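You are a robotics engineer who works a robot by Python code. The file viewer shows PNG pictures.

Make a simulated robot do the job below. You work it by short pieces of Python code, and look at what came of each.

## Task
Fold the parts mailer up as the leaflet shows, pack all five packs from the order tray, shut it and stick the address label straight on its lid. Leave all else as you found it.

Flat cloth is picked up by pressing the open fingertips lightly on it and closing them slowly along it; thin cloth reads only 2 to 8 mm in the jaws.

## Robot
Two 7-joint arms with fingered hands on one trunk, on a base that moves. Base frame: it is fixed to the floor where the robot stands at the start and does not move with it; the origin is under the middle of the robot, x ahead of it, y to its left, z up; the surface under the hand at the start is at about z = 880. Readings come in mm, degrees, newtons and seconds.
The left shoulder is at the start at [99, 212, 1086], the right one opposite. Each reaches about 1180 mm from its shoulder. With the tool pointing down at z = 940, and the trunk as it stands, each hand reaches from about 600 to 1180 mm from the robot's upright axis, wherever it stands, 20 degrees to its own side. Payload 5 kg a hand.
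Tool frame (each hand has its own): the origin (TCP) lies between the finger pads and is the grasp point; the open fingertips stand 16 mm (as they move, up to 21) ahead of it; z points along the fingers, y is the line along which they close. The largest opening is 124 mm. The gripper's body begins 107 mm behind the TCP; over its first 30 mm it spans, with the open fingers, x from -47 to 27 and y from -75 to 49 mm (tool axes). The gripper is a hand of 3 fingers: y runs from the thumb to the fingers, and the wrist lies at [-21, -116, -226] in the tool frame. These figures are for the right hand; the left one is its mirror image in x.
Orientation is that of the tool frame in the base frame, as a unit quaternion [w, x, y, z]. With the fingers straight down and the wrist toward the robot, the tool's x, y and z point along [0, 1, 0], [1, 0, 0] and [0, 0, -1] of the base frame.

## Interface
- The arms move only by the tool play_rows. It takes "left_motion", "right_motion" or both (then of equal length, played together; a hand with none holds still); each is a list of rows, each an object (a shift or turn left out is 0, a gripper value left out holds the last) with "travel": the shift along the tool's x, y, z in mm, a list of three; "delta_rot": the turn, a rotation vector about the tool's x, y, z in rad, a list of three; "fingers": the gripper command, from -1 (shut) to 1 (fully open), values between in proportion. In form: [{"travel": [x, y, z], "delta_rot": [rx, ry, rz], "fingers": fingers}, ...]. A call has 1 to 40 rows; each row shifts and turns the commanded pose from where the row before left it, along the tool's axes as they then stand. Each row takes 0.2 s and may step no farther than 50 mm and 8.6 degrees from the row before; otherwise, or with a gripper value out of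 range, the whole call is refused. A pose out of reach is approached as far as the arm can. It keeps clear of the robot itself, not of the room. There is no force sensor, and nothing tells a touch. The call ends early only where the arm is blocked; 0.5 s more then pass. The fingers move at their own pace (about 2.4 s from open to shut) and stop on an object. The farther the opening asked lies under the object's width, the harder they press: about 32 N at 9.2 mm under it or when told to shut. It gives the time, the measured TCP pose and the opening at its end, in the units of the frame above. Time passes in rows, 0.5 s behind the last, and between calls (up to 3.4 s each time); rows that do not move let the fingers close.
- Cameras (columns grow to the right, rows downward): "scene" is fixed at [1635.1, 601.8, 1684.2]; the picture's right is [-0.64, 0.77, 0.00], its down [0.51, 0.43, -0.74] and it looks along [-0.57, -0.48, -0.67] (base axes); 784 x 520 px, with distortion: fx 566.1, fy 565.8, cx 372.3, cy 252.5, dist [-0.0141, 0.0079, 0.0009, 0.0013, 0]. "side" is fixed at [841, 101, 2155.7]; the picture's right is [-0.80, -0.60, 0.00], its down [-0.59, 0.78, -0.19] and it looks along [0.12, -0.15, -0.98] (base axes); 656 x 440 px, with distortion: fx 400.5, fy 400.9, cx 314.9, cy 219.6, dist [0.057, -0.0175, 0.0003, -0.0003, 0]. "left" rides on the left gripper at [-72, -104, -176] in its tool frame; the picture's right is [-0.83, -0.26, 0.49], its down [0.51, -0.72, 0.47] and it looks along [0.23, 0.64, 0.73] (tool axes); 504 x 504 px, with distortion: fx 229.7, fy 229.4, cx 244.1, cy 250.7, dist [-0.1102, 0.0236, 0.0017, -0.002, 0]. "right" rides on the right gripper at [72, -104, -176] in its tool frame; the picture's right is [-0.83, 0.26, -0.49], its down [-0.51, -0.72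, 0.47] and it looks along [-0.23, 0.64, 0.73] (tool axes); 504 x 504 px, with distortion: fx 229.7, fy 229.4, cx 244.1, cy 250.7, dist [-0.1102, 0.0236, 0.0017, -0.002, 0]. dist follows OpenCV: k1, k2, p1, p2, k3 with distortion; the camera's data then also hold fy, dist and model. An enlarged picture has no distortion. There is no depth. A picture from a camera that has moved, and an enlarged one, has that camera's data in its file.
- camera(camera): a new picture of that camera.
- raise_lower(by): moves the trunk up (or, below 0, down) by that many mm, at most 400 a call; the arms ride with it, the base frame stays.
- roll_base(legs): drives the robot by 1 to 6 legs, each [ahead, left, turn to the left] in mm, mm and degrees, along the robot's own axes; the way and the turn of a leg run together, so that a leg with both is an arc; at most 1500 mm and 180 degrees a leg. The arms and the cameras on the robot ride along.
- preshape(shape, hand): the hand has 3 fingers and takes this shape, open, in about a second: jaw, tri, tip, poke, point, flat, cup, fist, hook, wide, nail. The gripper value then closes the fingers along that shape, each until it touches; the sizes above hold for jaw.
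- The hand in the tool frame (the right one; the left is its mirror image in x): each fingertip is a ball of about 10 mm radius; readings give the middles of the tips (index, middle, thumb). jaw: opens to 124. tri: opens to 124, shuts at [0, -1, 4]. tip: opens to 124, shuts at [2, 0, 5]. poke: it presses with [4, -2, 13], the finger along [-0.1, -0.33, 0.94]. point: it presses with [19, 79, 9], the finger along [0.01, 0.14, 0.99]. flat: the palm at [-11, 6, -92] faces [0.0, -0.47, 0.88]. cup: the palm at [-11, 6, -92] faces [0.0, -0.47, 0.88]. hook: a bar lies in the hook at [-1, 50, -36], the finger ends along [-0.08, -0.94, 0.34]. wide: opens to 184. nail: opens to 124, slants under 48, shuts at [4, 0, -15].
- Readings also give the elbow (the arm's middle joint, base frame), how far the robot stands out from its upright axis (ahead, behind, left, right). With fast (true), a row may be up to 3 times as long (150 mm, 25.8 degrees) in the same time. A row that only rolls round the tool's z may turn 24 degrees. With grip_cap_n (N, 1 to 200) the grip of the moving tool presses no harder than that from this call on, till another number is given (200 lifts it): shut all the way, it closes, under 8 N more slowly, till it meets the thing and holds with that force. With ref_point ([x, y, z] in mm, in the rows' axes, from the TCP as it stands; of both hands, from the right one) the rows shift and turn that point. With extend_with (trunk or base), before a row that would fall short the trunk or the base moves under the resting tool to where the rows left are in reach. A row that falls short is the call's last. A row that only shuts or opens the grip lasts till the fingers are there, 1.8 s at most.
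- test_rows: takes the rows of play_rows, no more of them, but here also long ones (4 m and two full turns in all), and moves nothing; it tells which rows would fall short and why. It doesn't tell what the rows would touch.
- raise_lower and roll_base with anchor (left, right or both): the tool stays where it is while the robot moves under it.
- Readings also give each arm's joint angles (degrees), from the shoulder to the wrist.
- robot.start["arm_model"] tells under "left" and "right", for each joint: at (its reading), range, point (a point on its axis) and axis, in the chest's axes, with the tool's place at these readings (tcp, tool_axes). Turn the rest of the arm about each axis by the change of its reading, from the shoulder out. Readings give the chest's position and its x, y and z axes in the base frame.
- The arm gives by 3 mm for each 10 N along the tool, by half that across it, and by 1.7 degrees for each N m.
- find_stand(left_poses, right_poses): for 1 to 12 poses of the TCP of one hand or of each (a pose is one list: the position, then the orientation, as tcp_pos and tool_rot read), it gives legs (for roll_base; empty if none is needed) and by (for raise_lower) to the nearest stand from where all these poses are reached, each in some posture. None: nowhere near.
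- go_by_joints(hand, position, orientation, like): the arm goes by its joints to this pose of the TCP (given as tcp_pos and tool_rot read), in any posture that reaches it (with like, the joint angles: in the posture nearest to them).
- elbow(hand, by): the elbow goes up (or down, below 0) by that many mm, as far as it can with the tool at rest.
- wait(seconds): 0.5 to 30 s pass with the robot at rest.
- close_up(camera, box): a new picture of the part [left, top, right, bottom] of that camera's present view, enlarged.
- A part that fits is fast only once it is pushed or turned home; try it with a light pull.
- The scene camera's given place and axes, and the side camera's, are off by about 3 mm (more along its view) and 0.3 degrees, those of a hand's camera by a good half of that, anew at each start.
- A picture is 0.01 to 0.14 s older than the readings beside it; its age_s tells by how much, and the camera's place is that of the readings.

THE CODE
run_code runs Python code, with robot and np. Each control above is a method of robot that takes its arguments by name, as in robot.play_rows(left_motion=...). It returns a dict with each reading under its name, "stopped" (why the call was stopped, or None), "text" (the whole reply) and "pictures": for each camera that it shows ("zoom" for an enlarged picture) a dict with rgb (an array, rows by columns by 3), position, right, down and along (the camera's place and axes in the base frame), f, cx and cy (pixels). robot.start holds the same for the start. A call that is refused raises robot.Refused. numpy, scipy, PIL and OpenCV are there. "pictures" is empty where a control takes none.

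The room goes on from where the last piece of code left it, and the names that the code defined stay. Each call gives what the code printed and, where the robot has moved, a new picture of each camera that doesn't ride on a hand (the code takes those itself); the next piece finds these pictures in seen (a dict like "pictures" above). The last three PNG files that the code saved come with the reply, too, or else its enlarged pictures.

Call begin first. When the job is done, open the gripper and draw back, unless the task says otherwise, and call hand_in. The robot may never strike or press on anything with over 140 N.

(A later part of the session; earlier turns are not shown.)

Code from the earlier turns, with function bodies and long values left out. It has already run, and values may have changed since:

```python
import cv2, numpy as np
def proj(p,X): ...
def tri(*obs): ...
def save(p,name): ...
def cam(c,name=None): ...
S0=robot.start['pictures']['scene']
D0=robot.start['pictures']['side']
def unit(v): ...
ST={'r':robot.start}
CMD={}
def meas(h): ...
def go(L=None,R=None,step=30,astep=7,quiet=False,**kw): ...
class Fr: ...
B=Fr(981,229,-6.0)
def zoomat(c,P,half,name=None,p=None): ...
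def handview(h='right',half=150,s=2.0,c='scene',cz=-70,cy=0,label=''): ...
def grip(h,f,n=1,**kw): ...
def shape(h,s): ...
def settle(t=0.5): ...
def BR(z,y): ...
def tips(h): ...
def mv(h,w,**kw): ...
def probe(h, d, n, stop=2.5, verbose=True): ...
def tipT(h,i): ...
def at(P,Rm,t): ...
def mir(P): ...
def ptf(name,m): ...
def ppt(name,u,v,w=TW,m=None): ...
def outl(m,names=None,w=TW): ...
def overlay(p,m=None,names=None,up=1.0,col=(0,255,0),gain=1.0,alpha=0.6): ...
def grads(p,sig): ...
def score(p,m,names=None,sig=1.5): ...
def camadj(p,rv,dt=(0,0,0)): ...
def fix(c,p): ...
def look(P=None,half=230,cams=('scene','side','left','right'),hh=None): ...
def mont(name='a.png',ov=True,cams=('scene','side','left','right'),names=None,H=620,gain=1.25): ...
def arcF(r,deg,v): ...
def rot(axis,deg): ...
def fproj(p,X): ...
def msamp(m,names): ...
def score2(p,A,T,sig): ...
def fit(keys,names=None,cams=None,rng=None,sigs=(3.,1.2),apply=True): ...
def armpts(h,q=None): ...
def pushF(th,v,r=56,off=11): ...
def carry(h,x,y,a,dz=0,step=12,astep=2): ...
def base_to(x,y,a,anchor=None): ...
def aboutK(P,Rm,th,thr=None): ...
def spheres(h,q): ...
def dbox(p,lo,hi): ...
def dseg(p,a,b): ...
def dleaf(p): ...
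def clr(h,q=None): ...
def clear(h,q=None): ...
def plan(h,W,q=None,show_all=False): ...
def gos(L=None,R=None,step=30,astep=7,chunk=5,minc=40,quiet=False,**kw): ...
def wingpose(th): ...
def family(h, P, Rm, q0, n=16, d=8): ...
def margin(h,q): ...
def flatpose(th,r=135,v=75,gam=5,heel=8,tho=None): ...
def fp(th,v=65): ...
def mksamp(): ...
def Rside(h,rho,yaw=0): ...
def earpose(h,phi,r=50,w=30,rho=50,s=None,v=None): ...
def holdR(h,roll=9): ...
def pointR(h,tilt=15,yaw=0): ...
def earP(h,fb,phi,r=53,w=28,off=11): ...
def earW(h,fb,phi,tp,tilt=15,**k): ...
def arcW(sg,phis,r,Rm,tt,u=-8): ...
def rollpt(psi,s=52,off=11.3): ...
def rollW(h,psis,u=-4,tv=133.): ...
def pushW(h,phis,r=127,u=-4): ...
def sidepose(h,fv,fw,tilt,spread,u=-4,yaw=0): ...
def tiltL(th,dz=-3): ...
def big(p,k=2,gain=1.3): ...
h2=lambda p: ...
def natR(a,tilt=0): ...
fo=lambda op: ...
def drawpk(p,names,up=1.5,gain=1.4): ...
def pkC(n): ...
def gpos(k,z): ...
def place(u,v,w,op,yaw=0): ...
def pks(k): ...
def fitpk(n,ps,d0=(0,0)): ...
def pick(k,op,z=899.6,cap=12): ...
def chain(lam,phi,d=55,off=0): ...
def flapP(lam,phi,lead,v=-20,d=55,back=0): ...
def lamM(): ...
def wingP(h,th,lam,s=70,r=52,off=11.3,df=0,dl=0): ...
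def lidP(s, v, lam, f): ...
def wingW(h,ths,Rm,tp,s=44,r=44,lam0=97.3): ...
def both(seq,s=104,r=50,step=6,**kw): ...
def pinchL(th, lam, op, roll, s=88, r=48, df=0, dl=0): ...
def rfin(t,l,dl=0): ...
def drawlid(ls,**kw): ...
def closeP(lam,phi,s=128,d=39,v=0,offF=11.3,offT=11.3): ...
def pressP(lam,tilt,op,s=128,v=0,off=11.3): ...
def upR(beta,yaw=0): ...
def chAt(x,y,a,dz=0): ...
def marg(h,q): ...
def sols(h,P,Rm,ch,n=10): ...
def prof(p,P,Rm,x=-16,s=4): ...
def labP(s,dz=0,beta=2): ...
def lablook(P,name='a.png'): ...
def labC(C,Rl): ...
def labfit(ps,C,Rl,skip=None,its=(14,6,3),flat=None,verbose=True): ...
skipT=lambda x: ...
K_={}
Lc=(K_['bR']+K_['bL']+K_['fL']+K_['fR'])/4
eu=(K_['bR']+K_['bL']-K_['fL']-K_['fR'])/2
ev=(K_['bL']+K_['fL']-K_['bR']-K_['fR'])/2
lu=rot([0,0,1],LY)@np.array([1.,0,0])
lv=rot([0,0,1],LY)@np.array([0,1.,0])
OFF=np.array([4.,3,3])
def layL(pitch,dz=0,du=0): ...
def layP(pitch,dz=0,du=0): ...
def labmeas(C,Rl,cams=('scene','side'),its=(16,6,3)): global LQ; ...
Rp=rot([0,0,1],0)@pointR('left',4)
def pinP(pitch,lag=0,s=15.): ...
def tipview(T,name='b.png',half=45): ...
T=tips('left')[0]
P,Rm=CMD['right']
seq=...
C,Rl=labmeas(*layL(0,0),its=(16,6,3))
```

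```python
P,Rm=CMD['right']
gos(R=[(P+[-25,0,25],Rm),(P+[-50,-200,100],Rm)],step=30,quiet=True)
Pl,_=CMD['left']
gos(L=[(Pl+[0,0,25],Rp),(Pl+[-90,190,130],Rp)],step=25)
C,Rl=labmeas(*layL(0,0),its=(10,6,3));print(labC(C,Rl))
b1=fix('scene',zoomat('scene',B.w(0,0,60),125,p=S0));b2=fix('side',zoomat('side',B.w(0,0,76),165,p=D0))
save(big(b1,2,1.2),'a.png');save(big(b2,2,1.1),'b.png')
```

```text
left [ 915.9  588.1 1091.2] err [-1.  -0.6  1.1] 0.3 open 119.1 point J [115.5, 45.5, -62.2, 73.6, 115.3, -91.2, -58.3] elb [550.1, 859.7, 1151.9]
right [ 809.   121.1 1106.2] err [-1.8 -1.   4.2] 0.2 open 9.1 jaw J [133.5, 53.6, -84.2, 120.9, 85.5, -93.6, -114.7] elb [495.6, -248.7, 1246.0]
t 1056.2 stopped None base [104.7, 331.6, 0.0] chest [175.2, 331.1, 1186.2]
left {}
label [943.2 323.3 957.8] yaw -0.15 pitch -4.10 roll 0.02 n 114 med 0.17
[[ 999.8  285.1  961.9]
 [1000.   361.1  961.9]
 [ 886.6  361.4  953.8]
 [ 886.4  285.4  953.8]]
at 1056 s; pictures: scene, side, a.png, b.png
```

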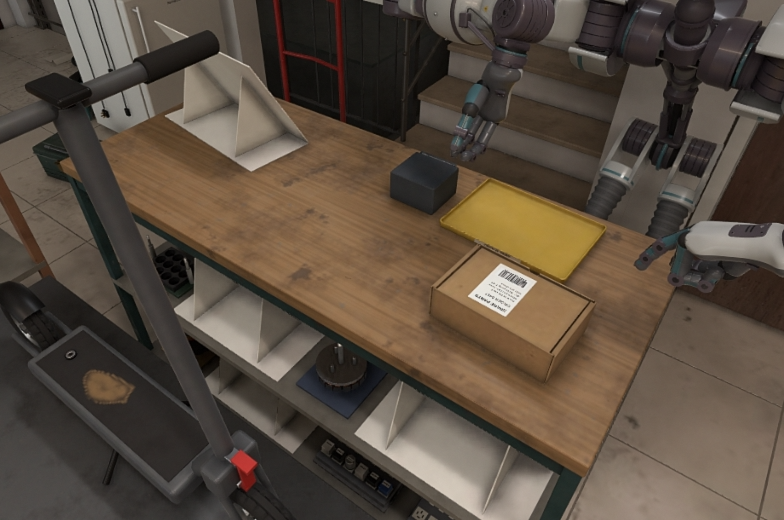

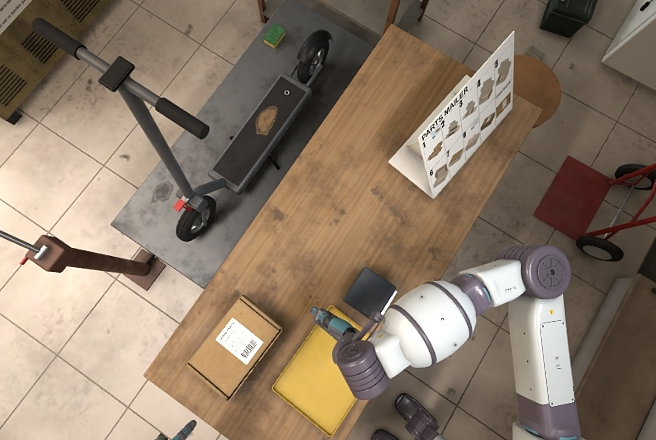

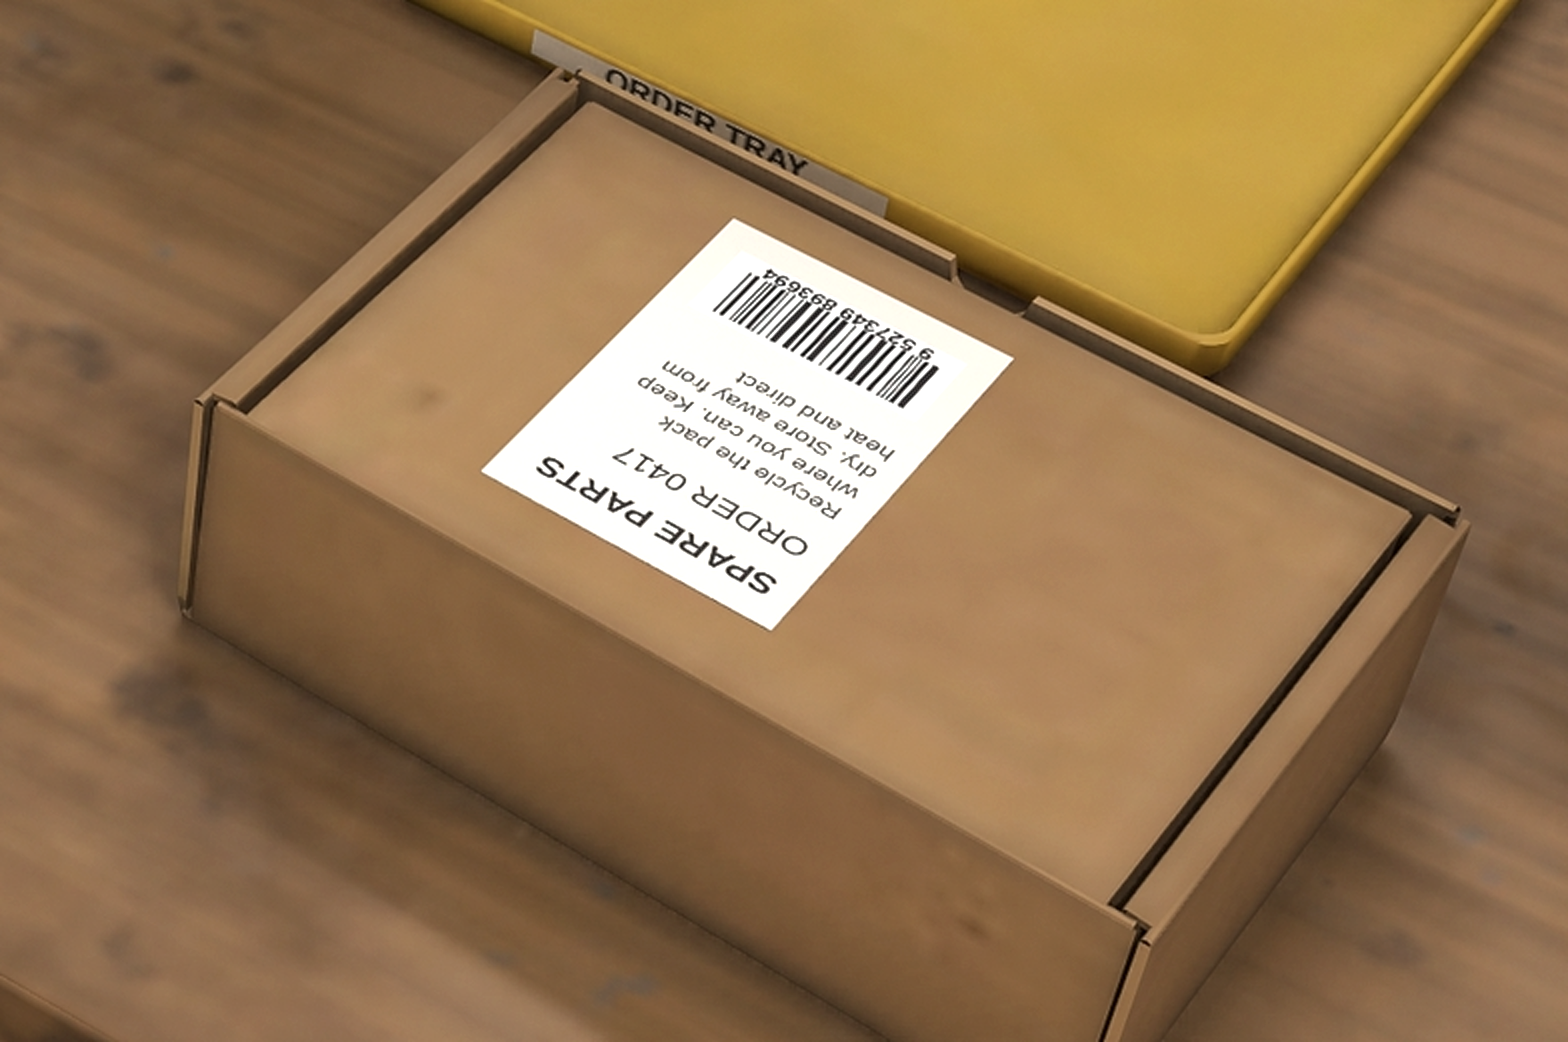

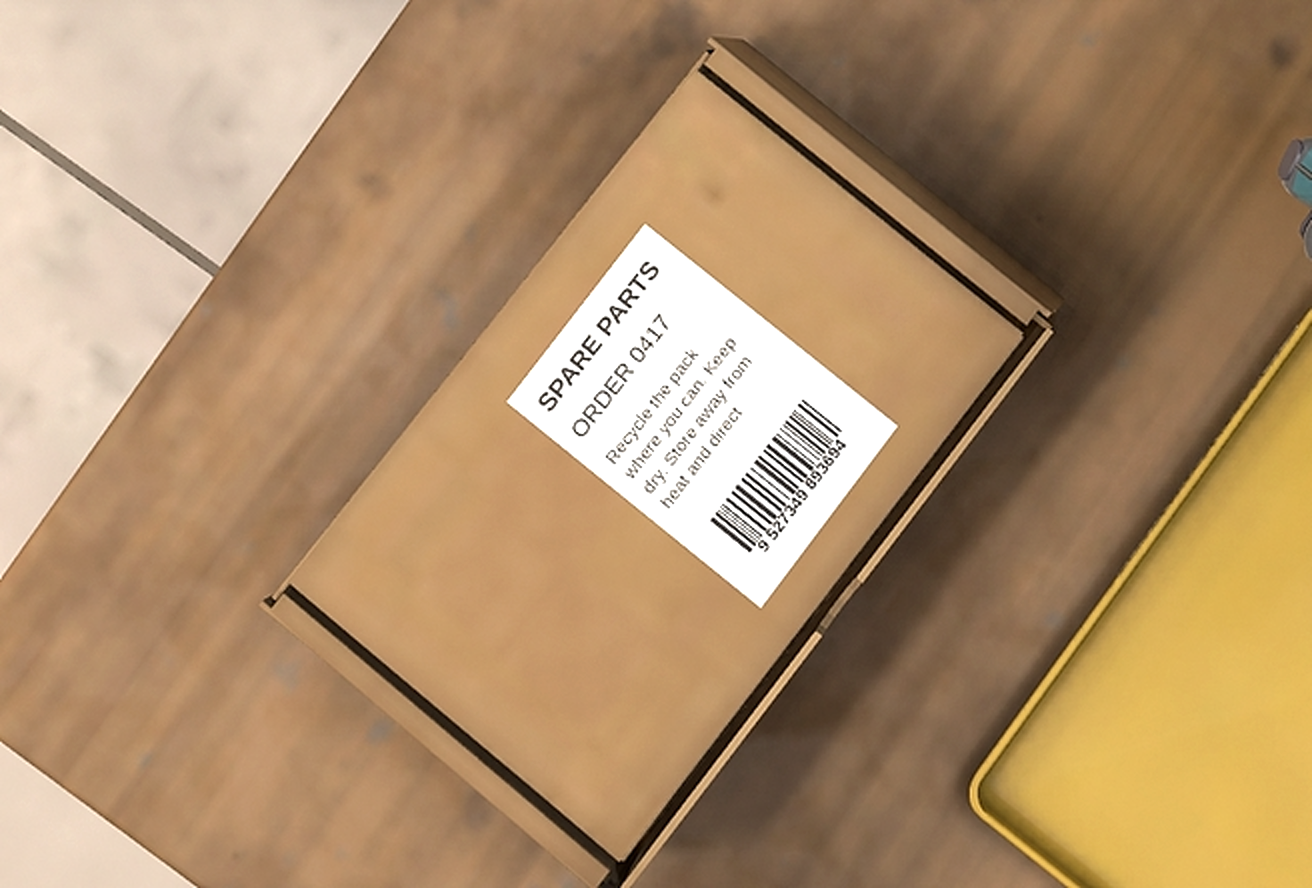

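```python
prs={'farR':((481,471),(646,224)),'farL':((772,631),(506,403)),'nearL':((1014,358),(761,607)),'nearR':((734,218),(898,427))}
nl=unit(np.cross(eu,ev))
for k,(a,b) in prs.items():
    X,e=tri((b1,h2(a)),(b2,h2(b)));d=X-Lc;print(k,X,e,'lid frame',round(d@unit(eu),1),round(d@unit(ev),1),round(d@nl,1))
```

```text
farR [999.2 285.9 960.6] [1.1, 1.1] lid frame 54.6 -58.1 0.7
farL [999.5 362.1 961. ] [0.9, 0.9] lid frame 54.4 18.1 1.2
nearL [885.9 361.5 958.9] [1.1, 1.1] lid frame -59.1 16.9 1.3
nearR [885.6 286.1 958.7] [0.9, 0.9] lid frame -58.9 -58.6 1.0
at 1056 s; pictures: none, as the robot has not moved
```

```python
Lab=np.array([942.6,323.9,959.8])
def prs_(du,dv,h): return at(Lab+lu*du+lv*dv+[0,0,10+h+du*0.018]-OFF+[0,1.5,0],Rp,[-18.6,77.6,0])
gos(L=[prs_(0,0,60),prs_(0,0,10)],step=25,quiet=True);settle(0.5)
e0=meas('left')[0]-CMD['left'][0];print('free',e0,ST['r']['left_fingertips'][0])
for h in (0,-3,-6):
    go(L=[prs_(0,0,h)],step=2.5,quiet=True);settle(0.6)
    print(h,meas('left')[0]-CMD['left'][0],ST['r']['left_fingertips'][0],tips('left')[0]+OFF)
qs=lablook(Lab)
```

```text
free [-1.7 -2.3 -2.1] [-18.4, 77.9, -0.8]
0 [-0.8 -0.8  0.8] [-18.4, 77.9, -0.8] [941.7 324.5 971.3]
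-3 [-0.4 -0.8 -0.4] [-18.4, 77.9, -0.8] [942.1 324.5 967.1]
-6 [-1.3  0.   0.6] [-18.8, 78.2, 0.0] [940.8 325.  965. ]
at 1065 s; pictures: scene, side, a.png
```

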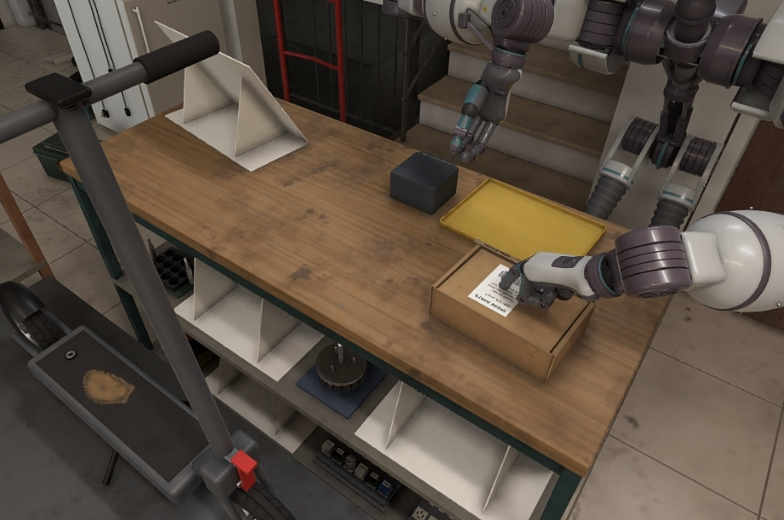

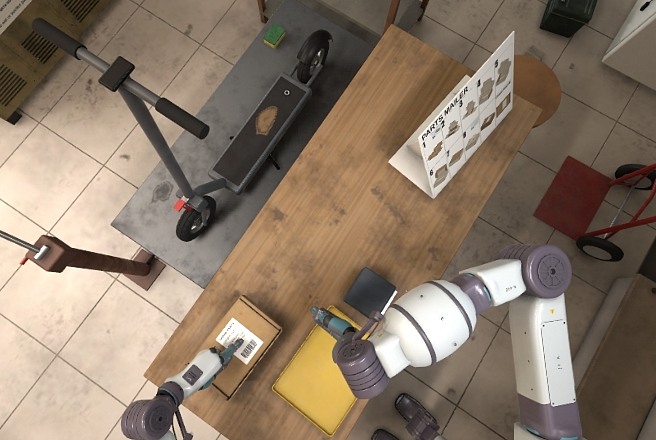

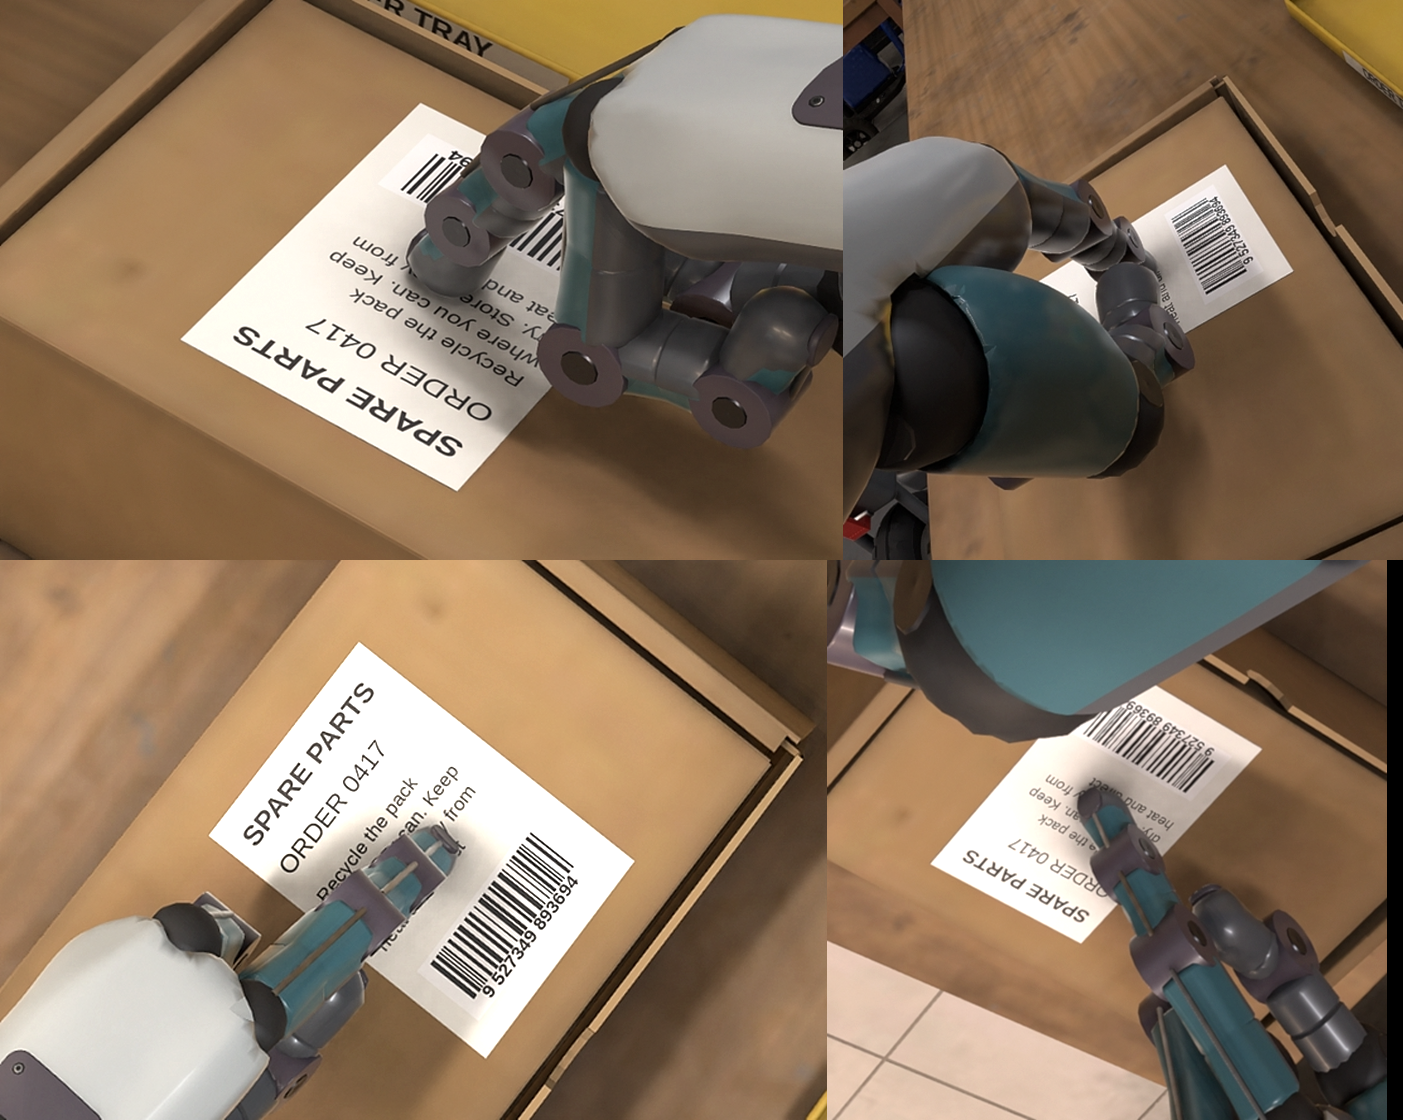

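```python
def lidz():
    q=fix('scene',zoomat('scene',K_['fR'],35,p=S0));return q
ims=[]
def lidim():
    q=lidz();im=big(q,1,1.4);uv=proj(q,K_['fR'])[0]
    for dz in (0,-3,-6): 
        uv=proj(q,K_['fR']+[0,0,dz])[0];cv2.circle(im,tuple(int(round(x)) for x in uv),3,(255,0,0),1)
    return im[110:410,240:540]
ims.append(lidim())
for h in (-9,):
    go(L=[prs_(0,0,h)],step=1.5,quiet=True);E=[]
    for i in range(3):
        settle(0.5);E.append(meas('left')[0]-CMD['left'][0])
    print(h,np.array(E),ST['r']['left_fingertips'][0],tips('left')[0]+OFF)
    ims.append(lidim())
go(L=[prs_(0,0,6)],step=5,quiet=True);settle(0.5);ims.append(lidim());print(meas('left')[0]-CMD['left'][0])
save(cv2.resize(np.hstack(ims),None,fx=2,fy=2,interpolation=cv2.INTER_CUBIC),'a.png')
```

```text
-9 [[-2.9 -0.2  1.6]
 [-2.9 -0.3  1.7]
 [-3.  -0.5  1.7]] [-19.3, 76.3, 0.9] [938.7 326.3 962.4]
[-2.  -1.3 -0.6]
at 1069 s; pictures: scene, side, a.png
```

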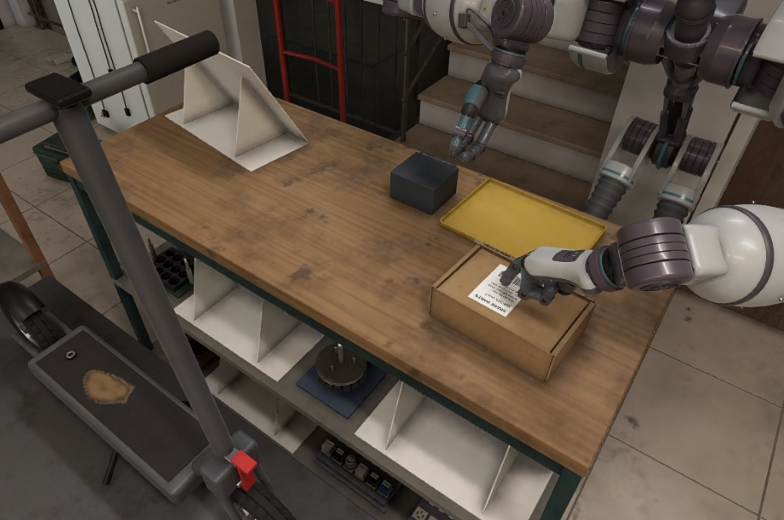

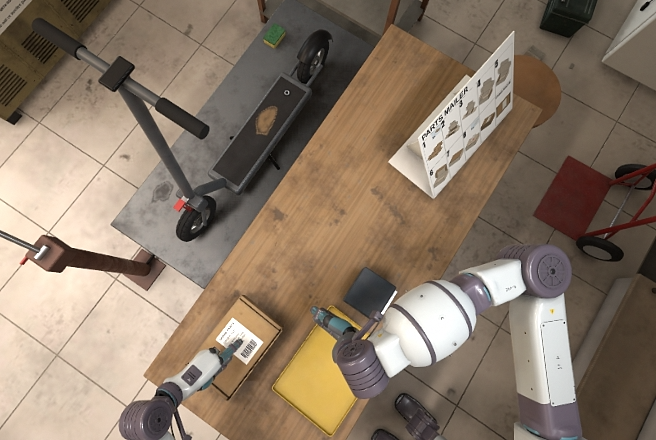

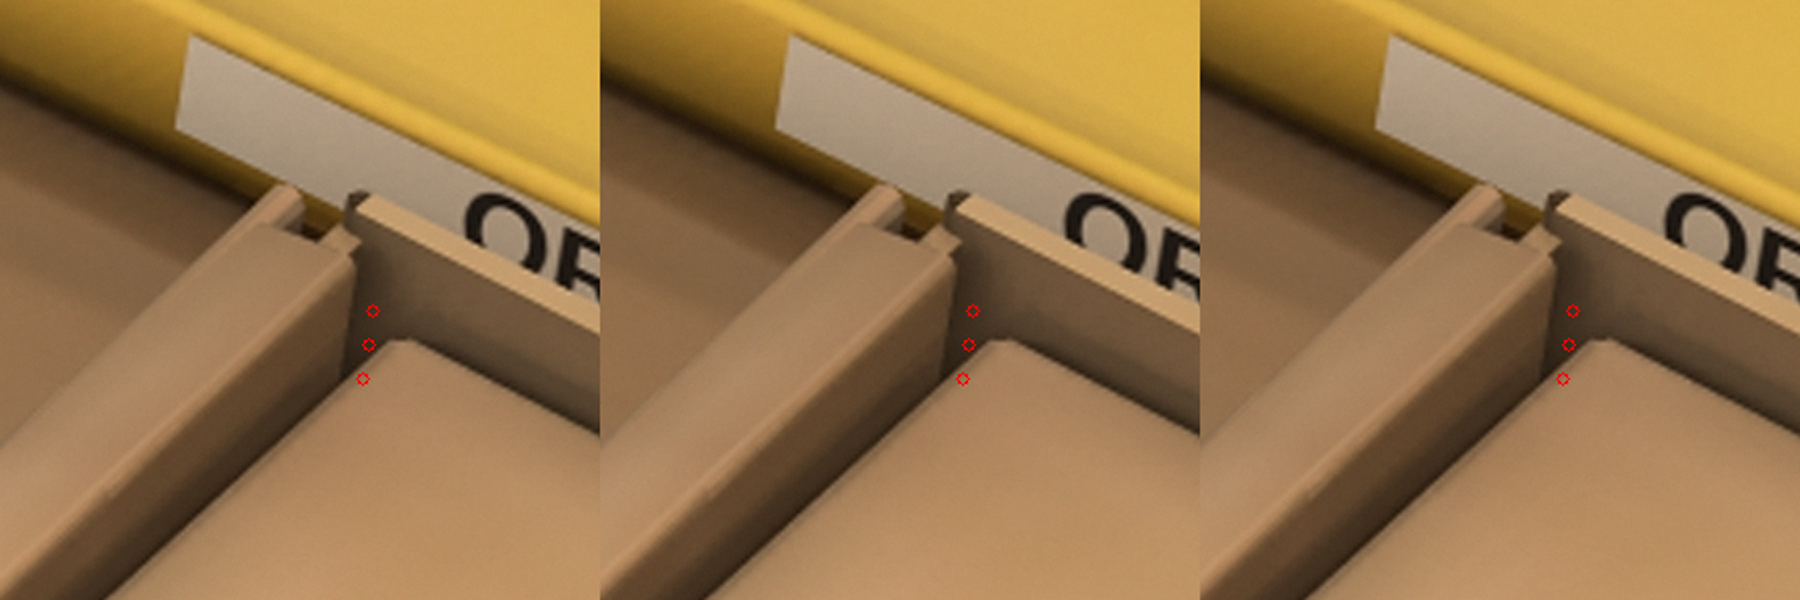

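```python
pts=[(0,0,-11),(0,-25,-9),(42,-25,-9),(42,0,-9.5),(42,25,-9),(0,25,-9),(-42,25,-9),(-42,0,-9),(-42,-25,-9)]
for du,dv,h in pts:
    go(L=[prs_(du,dv,8)],step=20,quiet=True);e0=meas('left')[0]-CMD['left'][0]
    ok=go(L=[prs_(du,dv,-2),prs_(du,dv,(h-2)/2),prs_(du,dv,h)],step=5,quiet=True);settle(0.6)
    print(du,dv,'free',e0[2].round(1),'pressed',(meas('left')[0]-CMD['left'][0])[2].round(1),ST['r']['left_fingertips'][0])
    go(L=[prs_(du,dv,8)],step=7,quiet=True)
    if not ok: break
Pl,_=CMD['left']
gos(L=[(Pl+[0,0,25],Rp),(np.array([915,590,1095.]),Rp)],step=25,quiet=True)
b1=fix('scene',zoomat('scene',B.w(0,0,60),125,p=S0));b2=fix('side',zoomat('side',B.w(0,0,76),165,p=D0))
save(big(b1,2,1.2),'a.png');save(big(b2,2,1.1),'b.png')
```

```text
0 0 free 1.7 pressed 3.0 [-18.9, 78.5, -0.5]
0 -25 free 0.8 pressed 3.3 [-18.1, 77.4, -0.2]
42 -25 free 0.4 pressed 3.0 [-18.9, 78.0, 0.1]
42 0 free -0.2 pressed 3.5 [-18.0, 77.9, -0.1]
42 25 free 2.5 pressed 2.3 [-19.2, 78.2, -0.2]
0 25 free 0.3 pressed 3.1 [-19.0, 76.9, -0.4]
-42 25 free 1.0 pressed 1.7 [-19.0, 77.5, -0.5]
-42 0 free 0.2 pressed 4.1 [-18.5, 78.2, -0.4]
-42 -25 free -1.1 pressed 2.5 [-18.6, 77.6, -0.3]
at 1106 s; pictures: scene, side, a.png, b.png
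```

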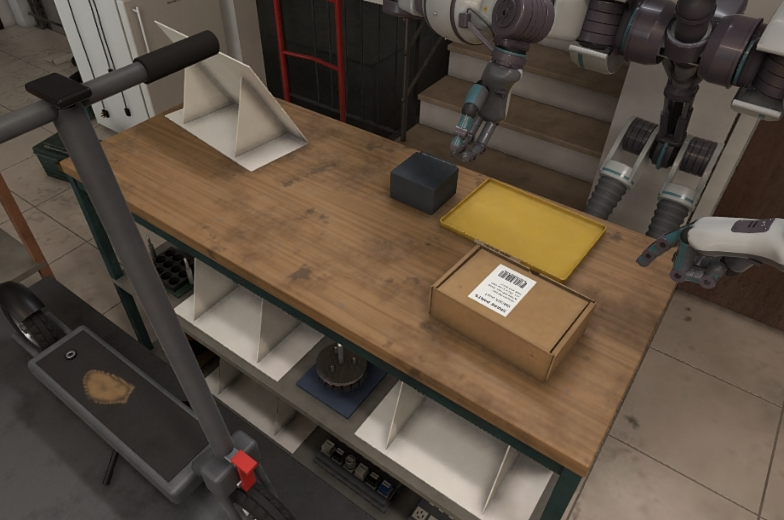

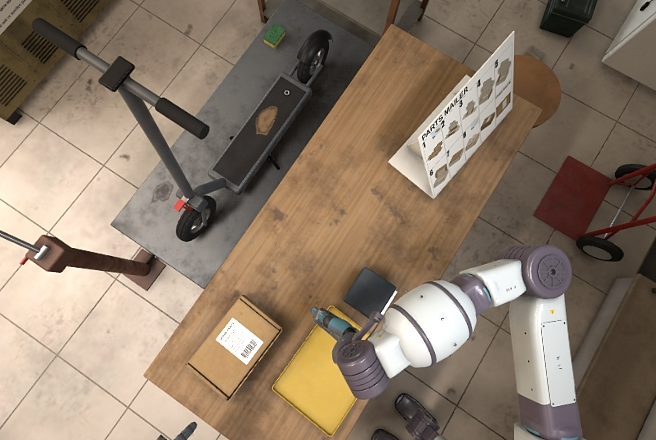

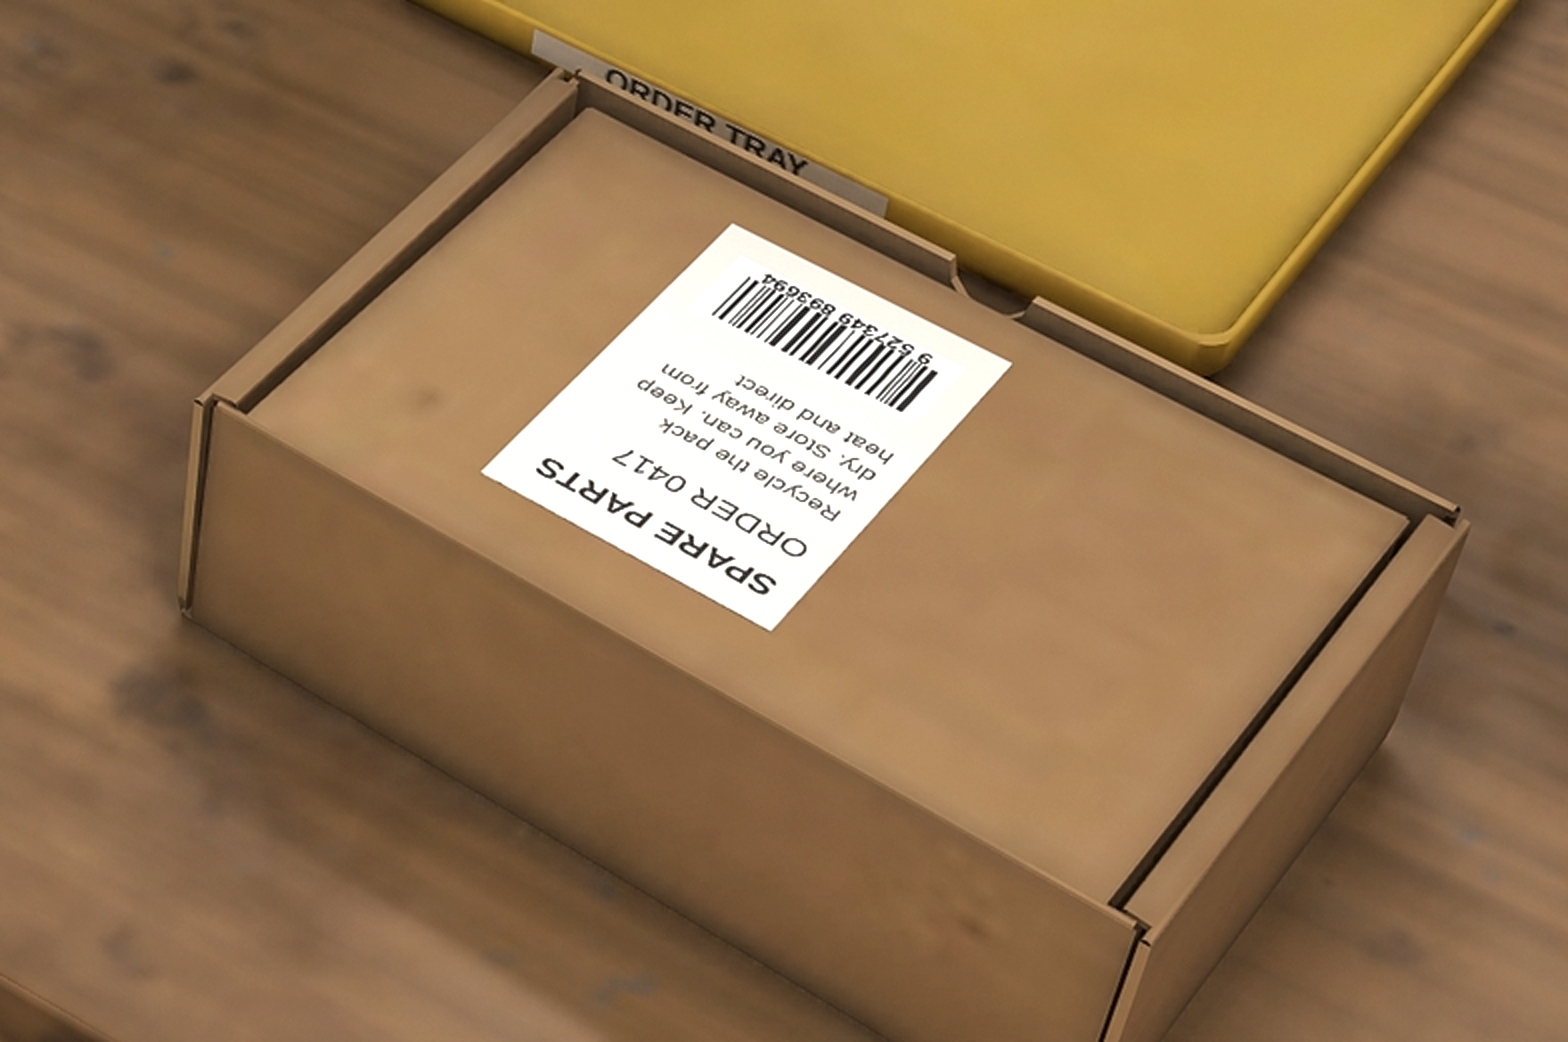

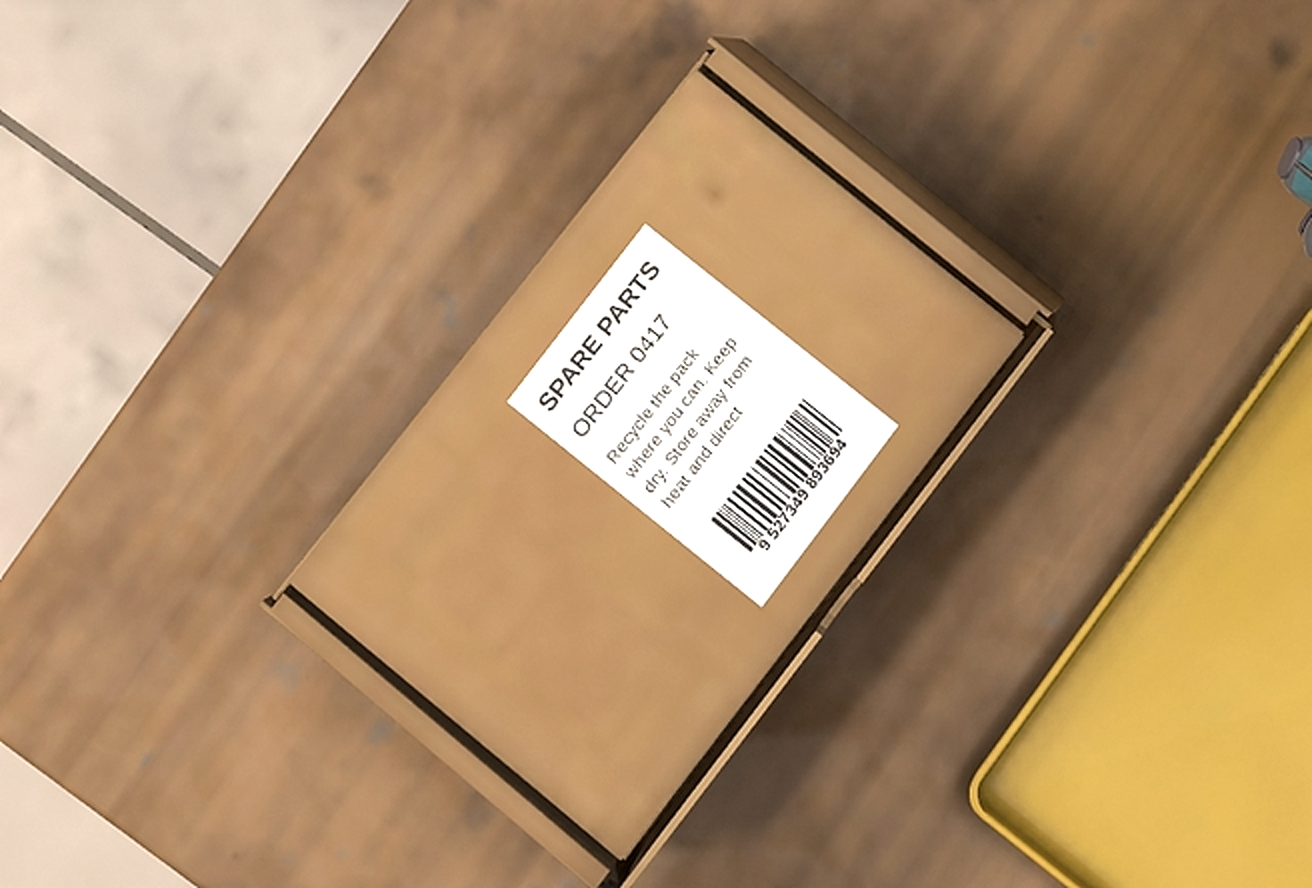

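```python
ref=zoomat('side',Lab,150,p=D0)
gos(L=[prs_(-3,0,60),prs_(-3,0,8)],step=25,quiet=True)
go(L=[prs_(-3,0,-2),prs_(-3,0,-5.5)],step=4,quiet=True);settle(0.5)
go(L=[prs_(3,0,-5.5)],step=1.5,quiet=True);settle(0.5);print(meas('left')[0]-CMD['left'][0],ST['r']['left_fingertips'][0])
go(L=[prs_(3,0,30)],step=7,quiet=True)
gos(L=[(np.array([915,590,1095.]),Rp)],step=30,quiet=True)
now=zoomat('side',Lab,150,p=D0)
a=ref['rgb'].astype(float);b=now['rgb'].astype(float)
save(cv2.resize(np.hstack([now['rgb'],np.clip(128+2*(b-a),0,255).astype(np.uint8)]),None,fx=1.4,fy=1.4,interpolation=cv2.INTER_CUBIC),'a.png')
```

```text
[ 0.1 -2.2  1.7] [-18.8, 76.5, -1.4]
at 1117 s; pictures: scene, side, a.png
```

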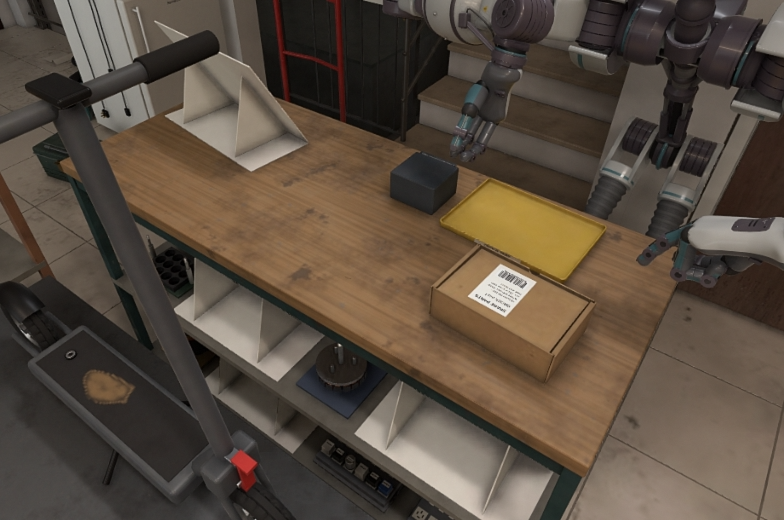

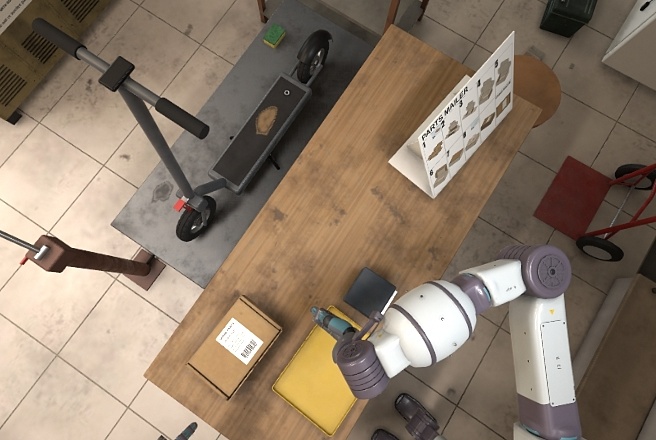

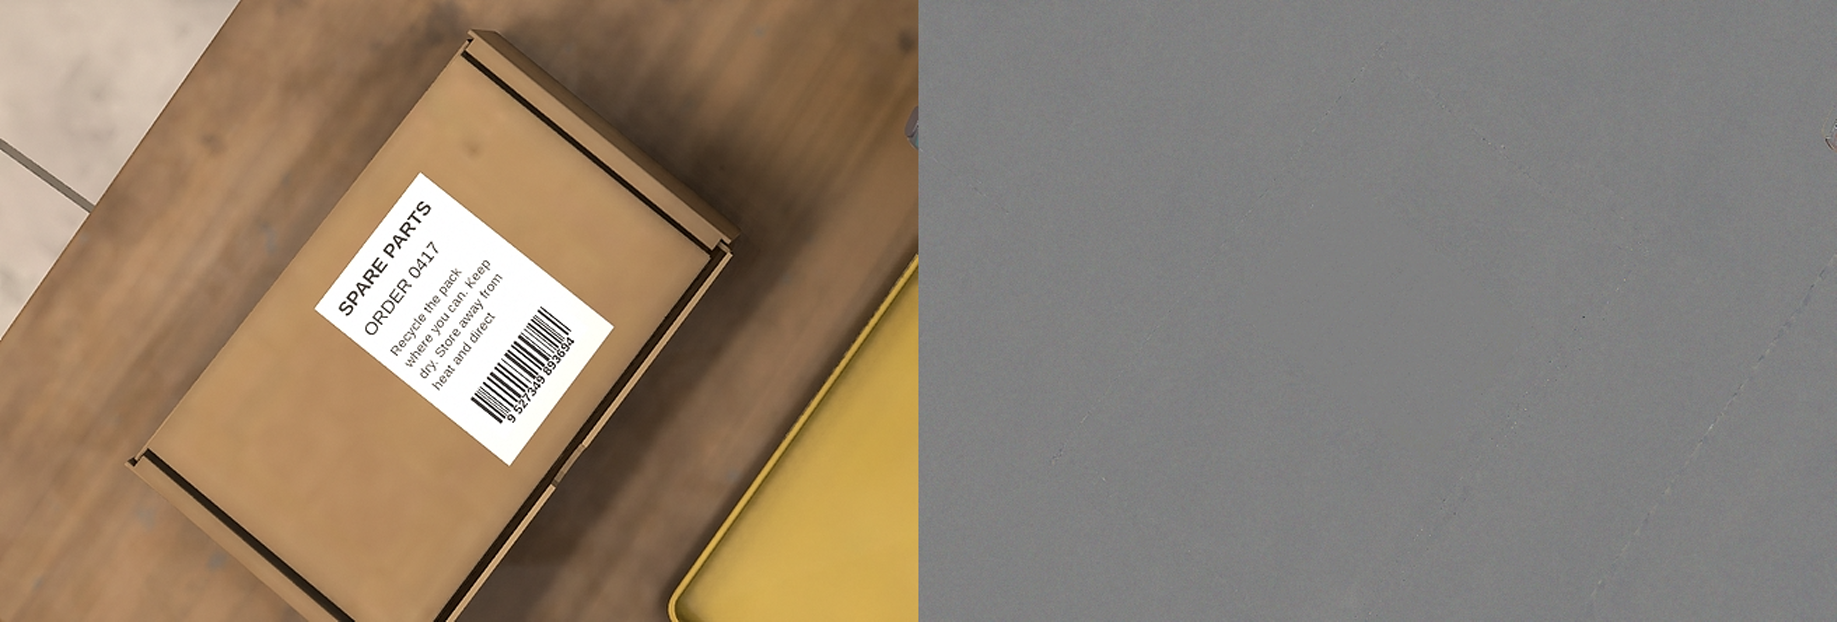

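```python
gos(L=[prs_(-3,0,60),prs_(-3,0,8)],step=25,quiet=True)
go(L=[prs_(-3,0,-2),prs_(-3,0,-8)],step=4,quiet=True);settle(0.5)
go(L=[prs_(3,0,-8)],step=1.5,quiet=True);settle(0.5);print(meas('left')[0]-CMD['left'][0],ST['r']['left_fingertips'][0])
go(L=[prs_(3,0,30)],step=7,quiet=True)
gos(L=[(np.array([915,590,1095.]),Rp)],step=30,quiet=True)
now=zoomat('side',Lab,150,p=D0)
a=ref['rgb'].astype(float);b=now['rgb'].astype(float)
def shift(box):
    x0,y0,x1,y1=box;A_=cv2.cvtColor(ref['rgb'],cv2.COLOR_RGB2GRAY).astype(np.float32);B_=cv2.cvtColor(now['rgb'],cv2.COLOR_RGB2GRAY).astype(np.float32)
    m=np.zeros(A_.shape,np.uint8);m[y0:y1,x0:x1]=1
    w=np.eye(2,3,dtype=np.float32);w[0,2]=x0;w[1,2]=y0
    _,w=cv2.findTransformECC(A_[y0:y1,x0:x1],B_,w,cv2.MOTION_TRANSLATION,(3,100,1e-5),None,7);return np.round(w[:,2]-[x0,y0],2)
print('label',shift((240,135,430,320)),'corner bR',shift((315,10,375,60)),'corner bL',shift((75,305,135,360)),'corner fR',shift((490,150,540,200)))
save(cv2.resize(np.hstack([now['rgb'],np.clip(128+2*(b-a),0,255).astype(np.uint8)]),None,fx=1.4,fy=1.4,interpolation=cv2.INTER_CUBIC),'a.png')
```

```text
[-0.4 -3.3  1.8] [-18.3, 78.3, 1.2]
label [-0. -0.] corner bR [0.1 0. ] corner bL [-0.1  0. ] corner fR [-0. -0.]
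at 1129 s; pictures: scene, side, a.png
```

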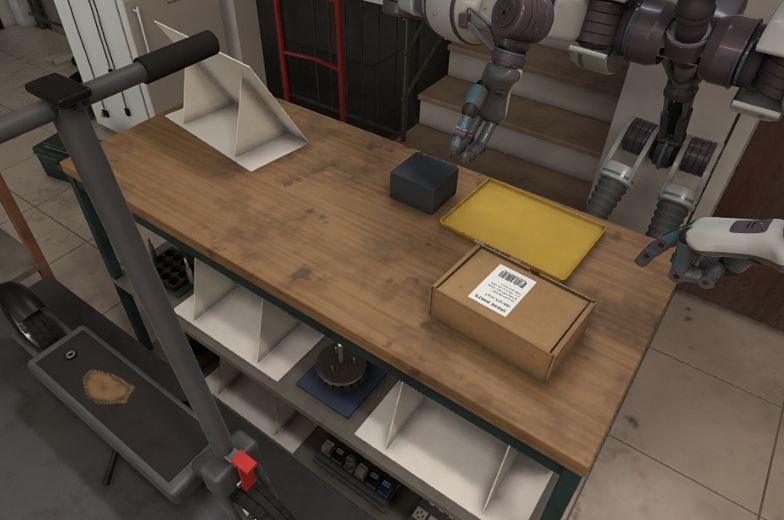

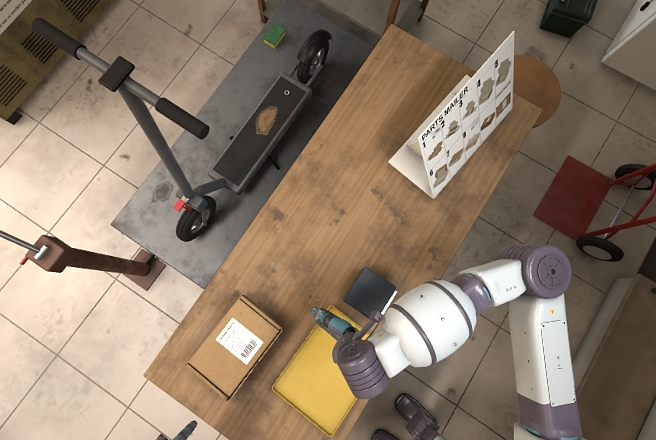

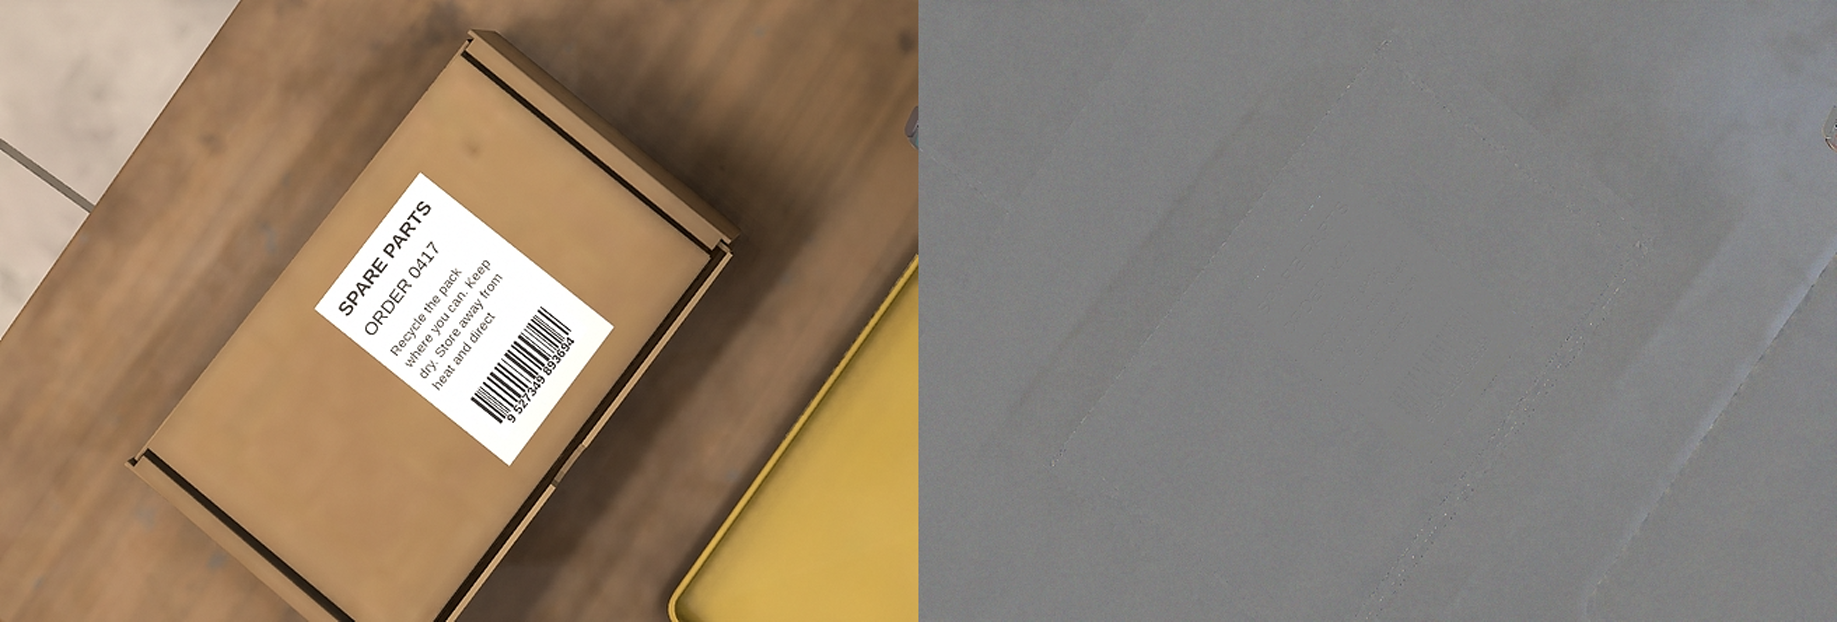

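```python
gos(L=[prs_(22,0,60),prs_(22,0,8)],step=25,quiet=True)
go(L=[prs_(22,0,-3),prs_(22,0,-9),prs_(22,0,-12),prs_(22,0,-14.5)],step=3,quiet=True);settle(1.5);print(meas('left')[0]-CMD['left'][0],ST['r']['left_fingertips'][0])
go(L=[prs_(22,0,30)],step=6,quiet=True)
gos(L=[(np.array([900,600,1120.]),Rp)],step=30,quiet=True)
shape('left','jaw');grip('left',1.0);grip('right',1.0,grip_cap_n=200)
base_to(-40,300,0)
settle(5)
b1=fix('scene',zoomat('scene',B.w(0,0,60),150,p=S0));b2=fix('side',zoomat('side',B.w(0,0,76),185,p=D0))
save(big(b1,2,1.2),'a.png');save(big(b2,2,1.1),'b.png')
s0=robot.start['pictures'];n1=cam('scene');n2=cam('side')
save(np.vstack([np.hstack([s0['scene']['rgb'],n1['rgb']]),np.pad(np.hstack([s0['side']['rgb'],np.zeros((440,128,3),np.uint8),n2['rgb']]),((0,0),(0,128),(0,0)))]),'c.png')
```

```text
[-1.5 -3.1  7.2] [-18.4, 77.9, -0.3]
left [ 758.3  563.7 1121. ] err [0. 0. 0.] 0.0 open 121.9 jaw J [116.1, 46.9, -60.6, 75.4, 116.0, -93.1, -56.5] elb [398.8, 838.6, 1169.2]
right [ 666.8   87.6 1103.4] err [0. 0. 0.] 0.0 open 117.0 jaw J [132.7, 53.5, -84.3, 121.0, 85.0, -93.3, -114.6] elb [351.5, -274.5, 1247.1]
t 1150.4 stopped None base [-35.5, 294.6, -0.3] chest [30.8, 297.8, 1191.1]
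at 1157 s; pictures: scene, side, a.png, b.png, c.png
```

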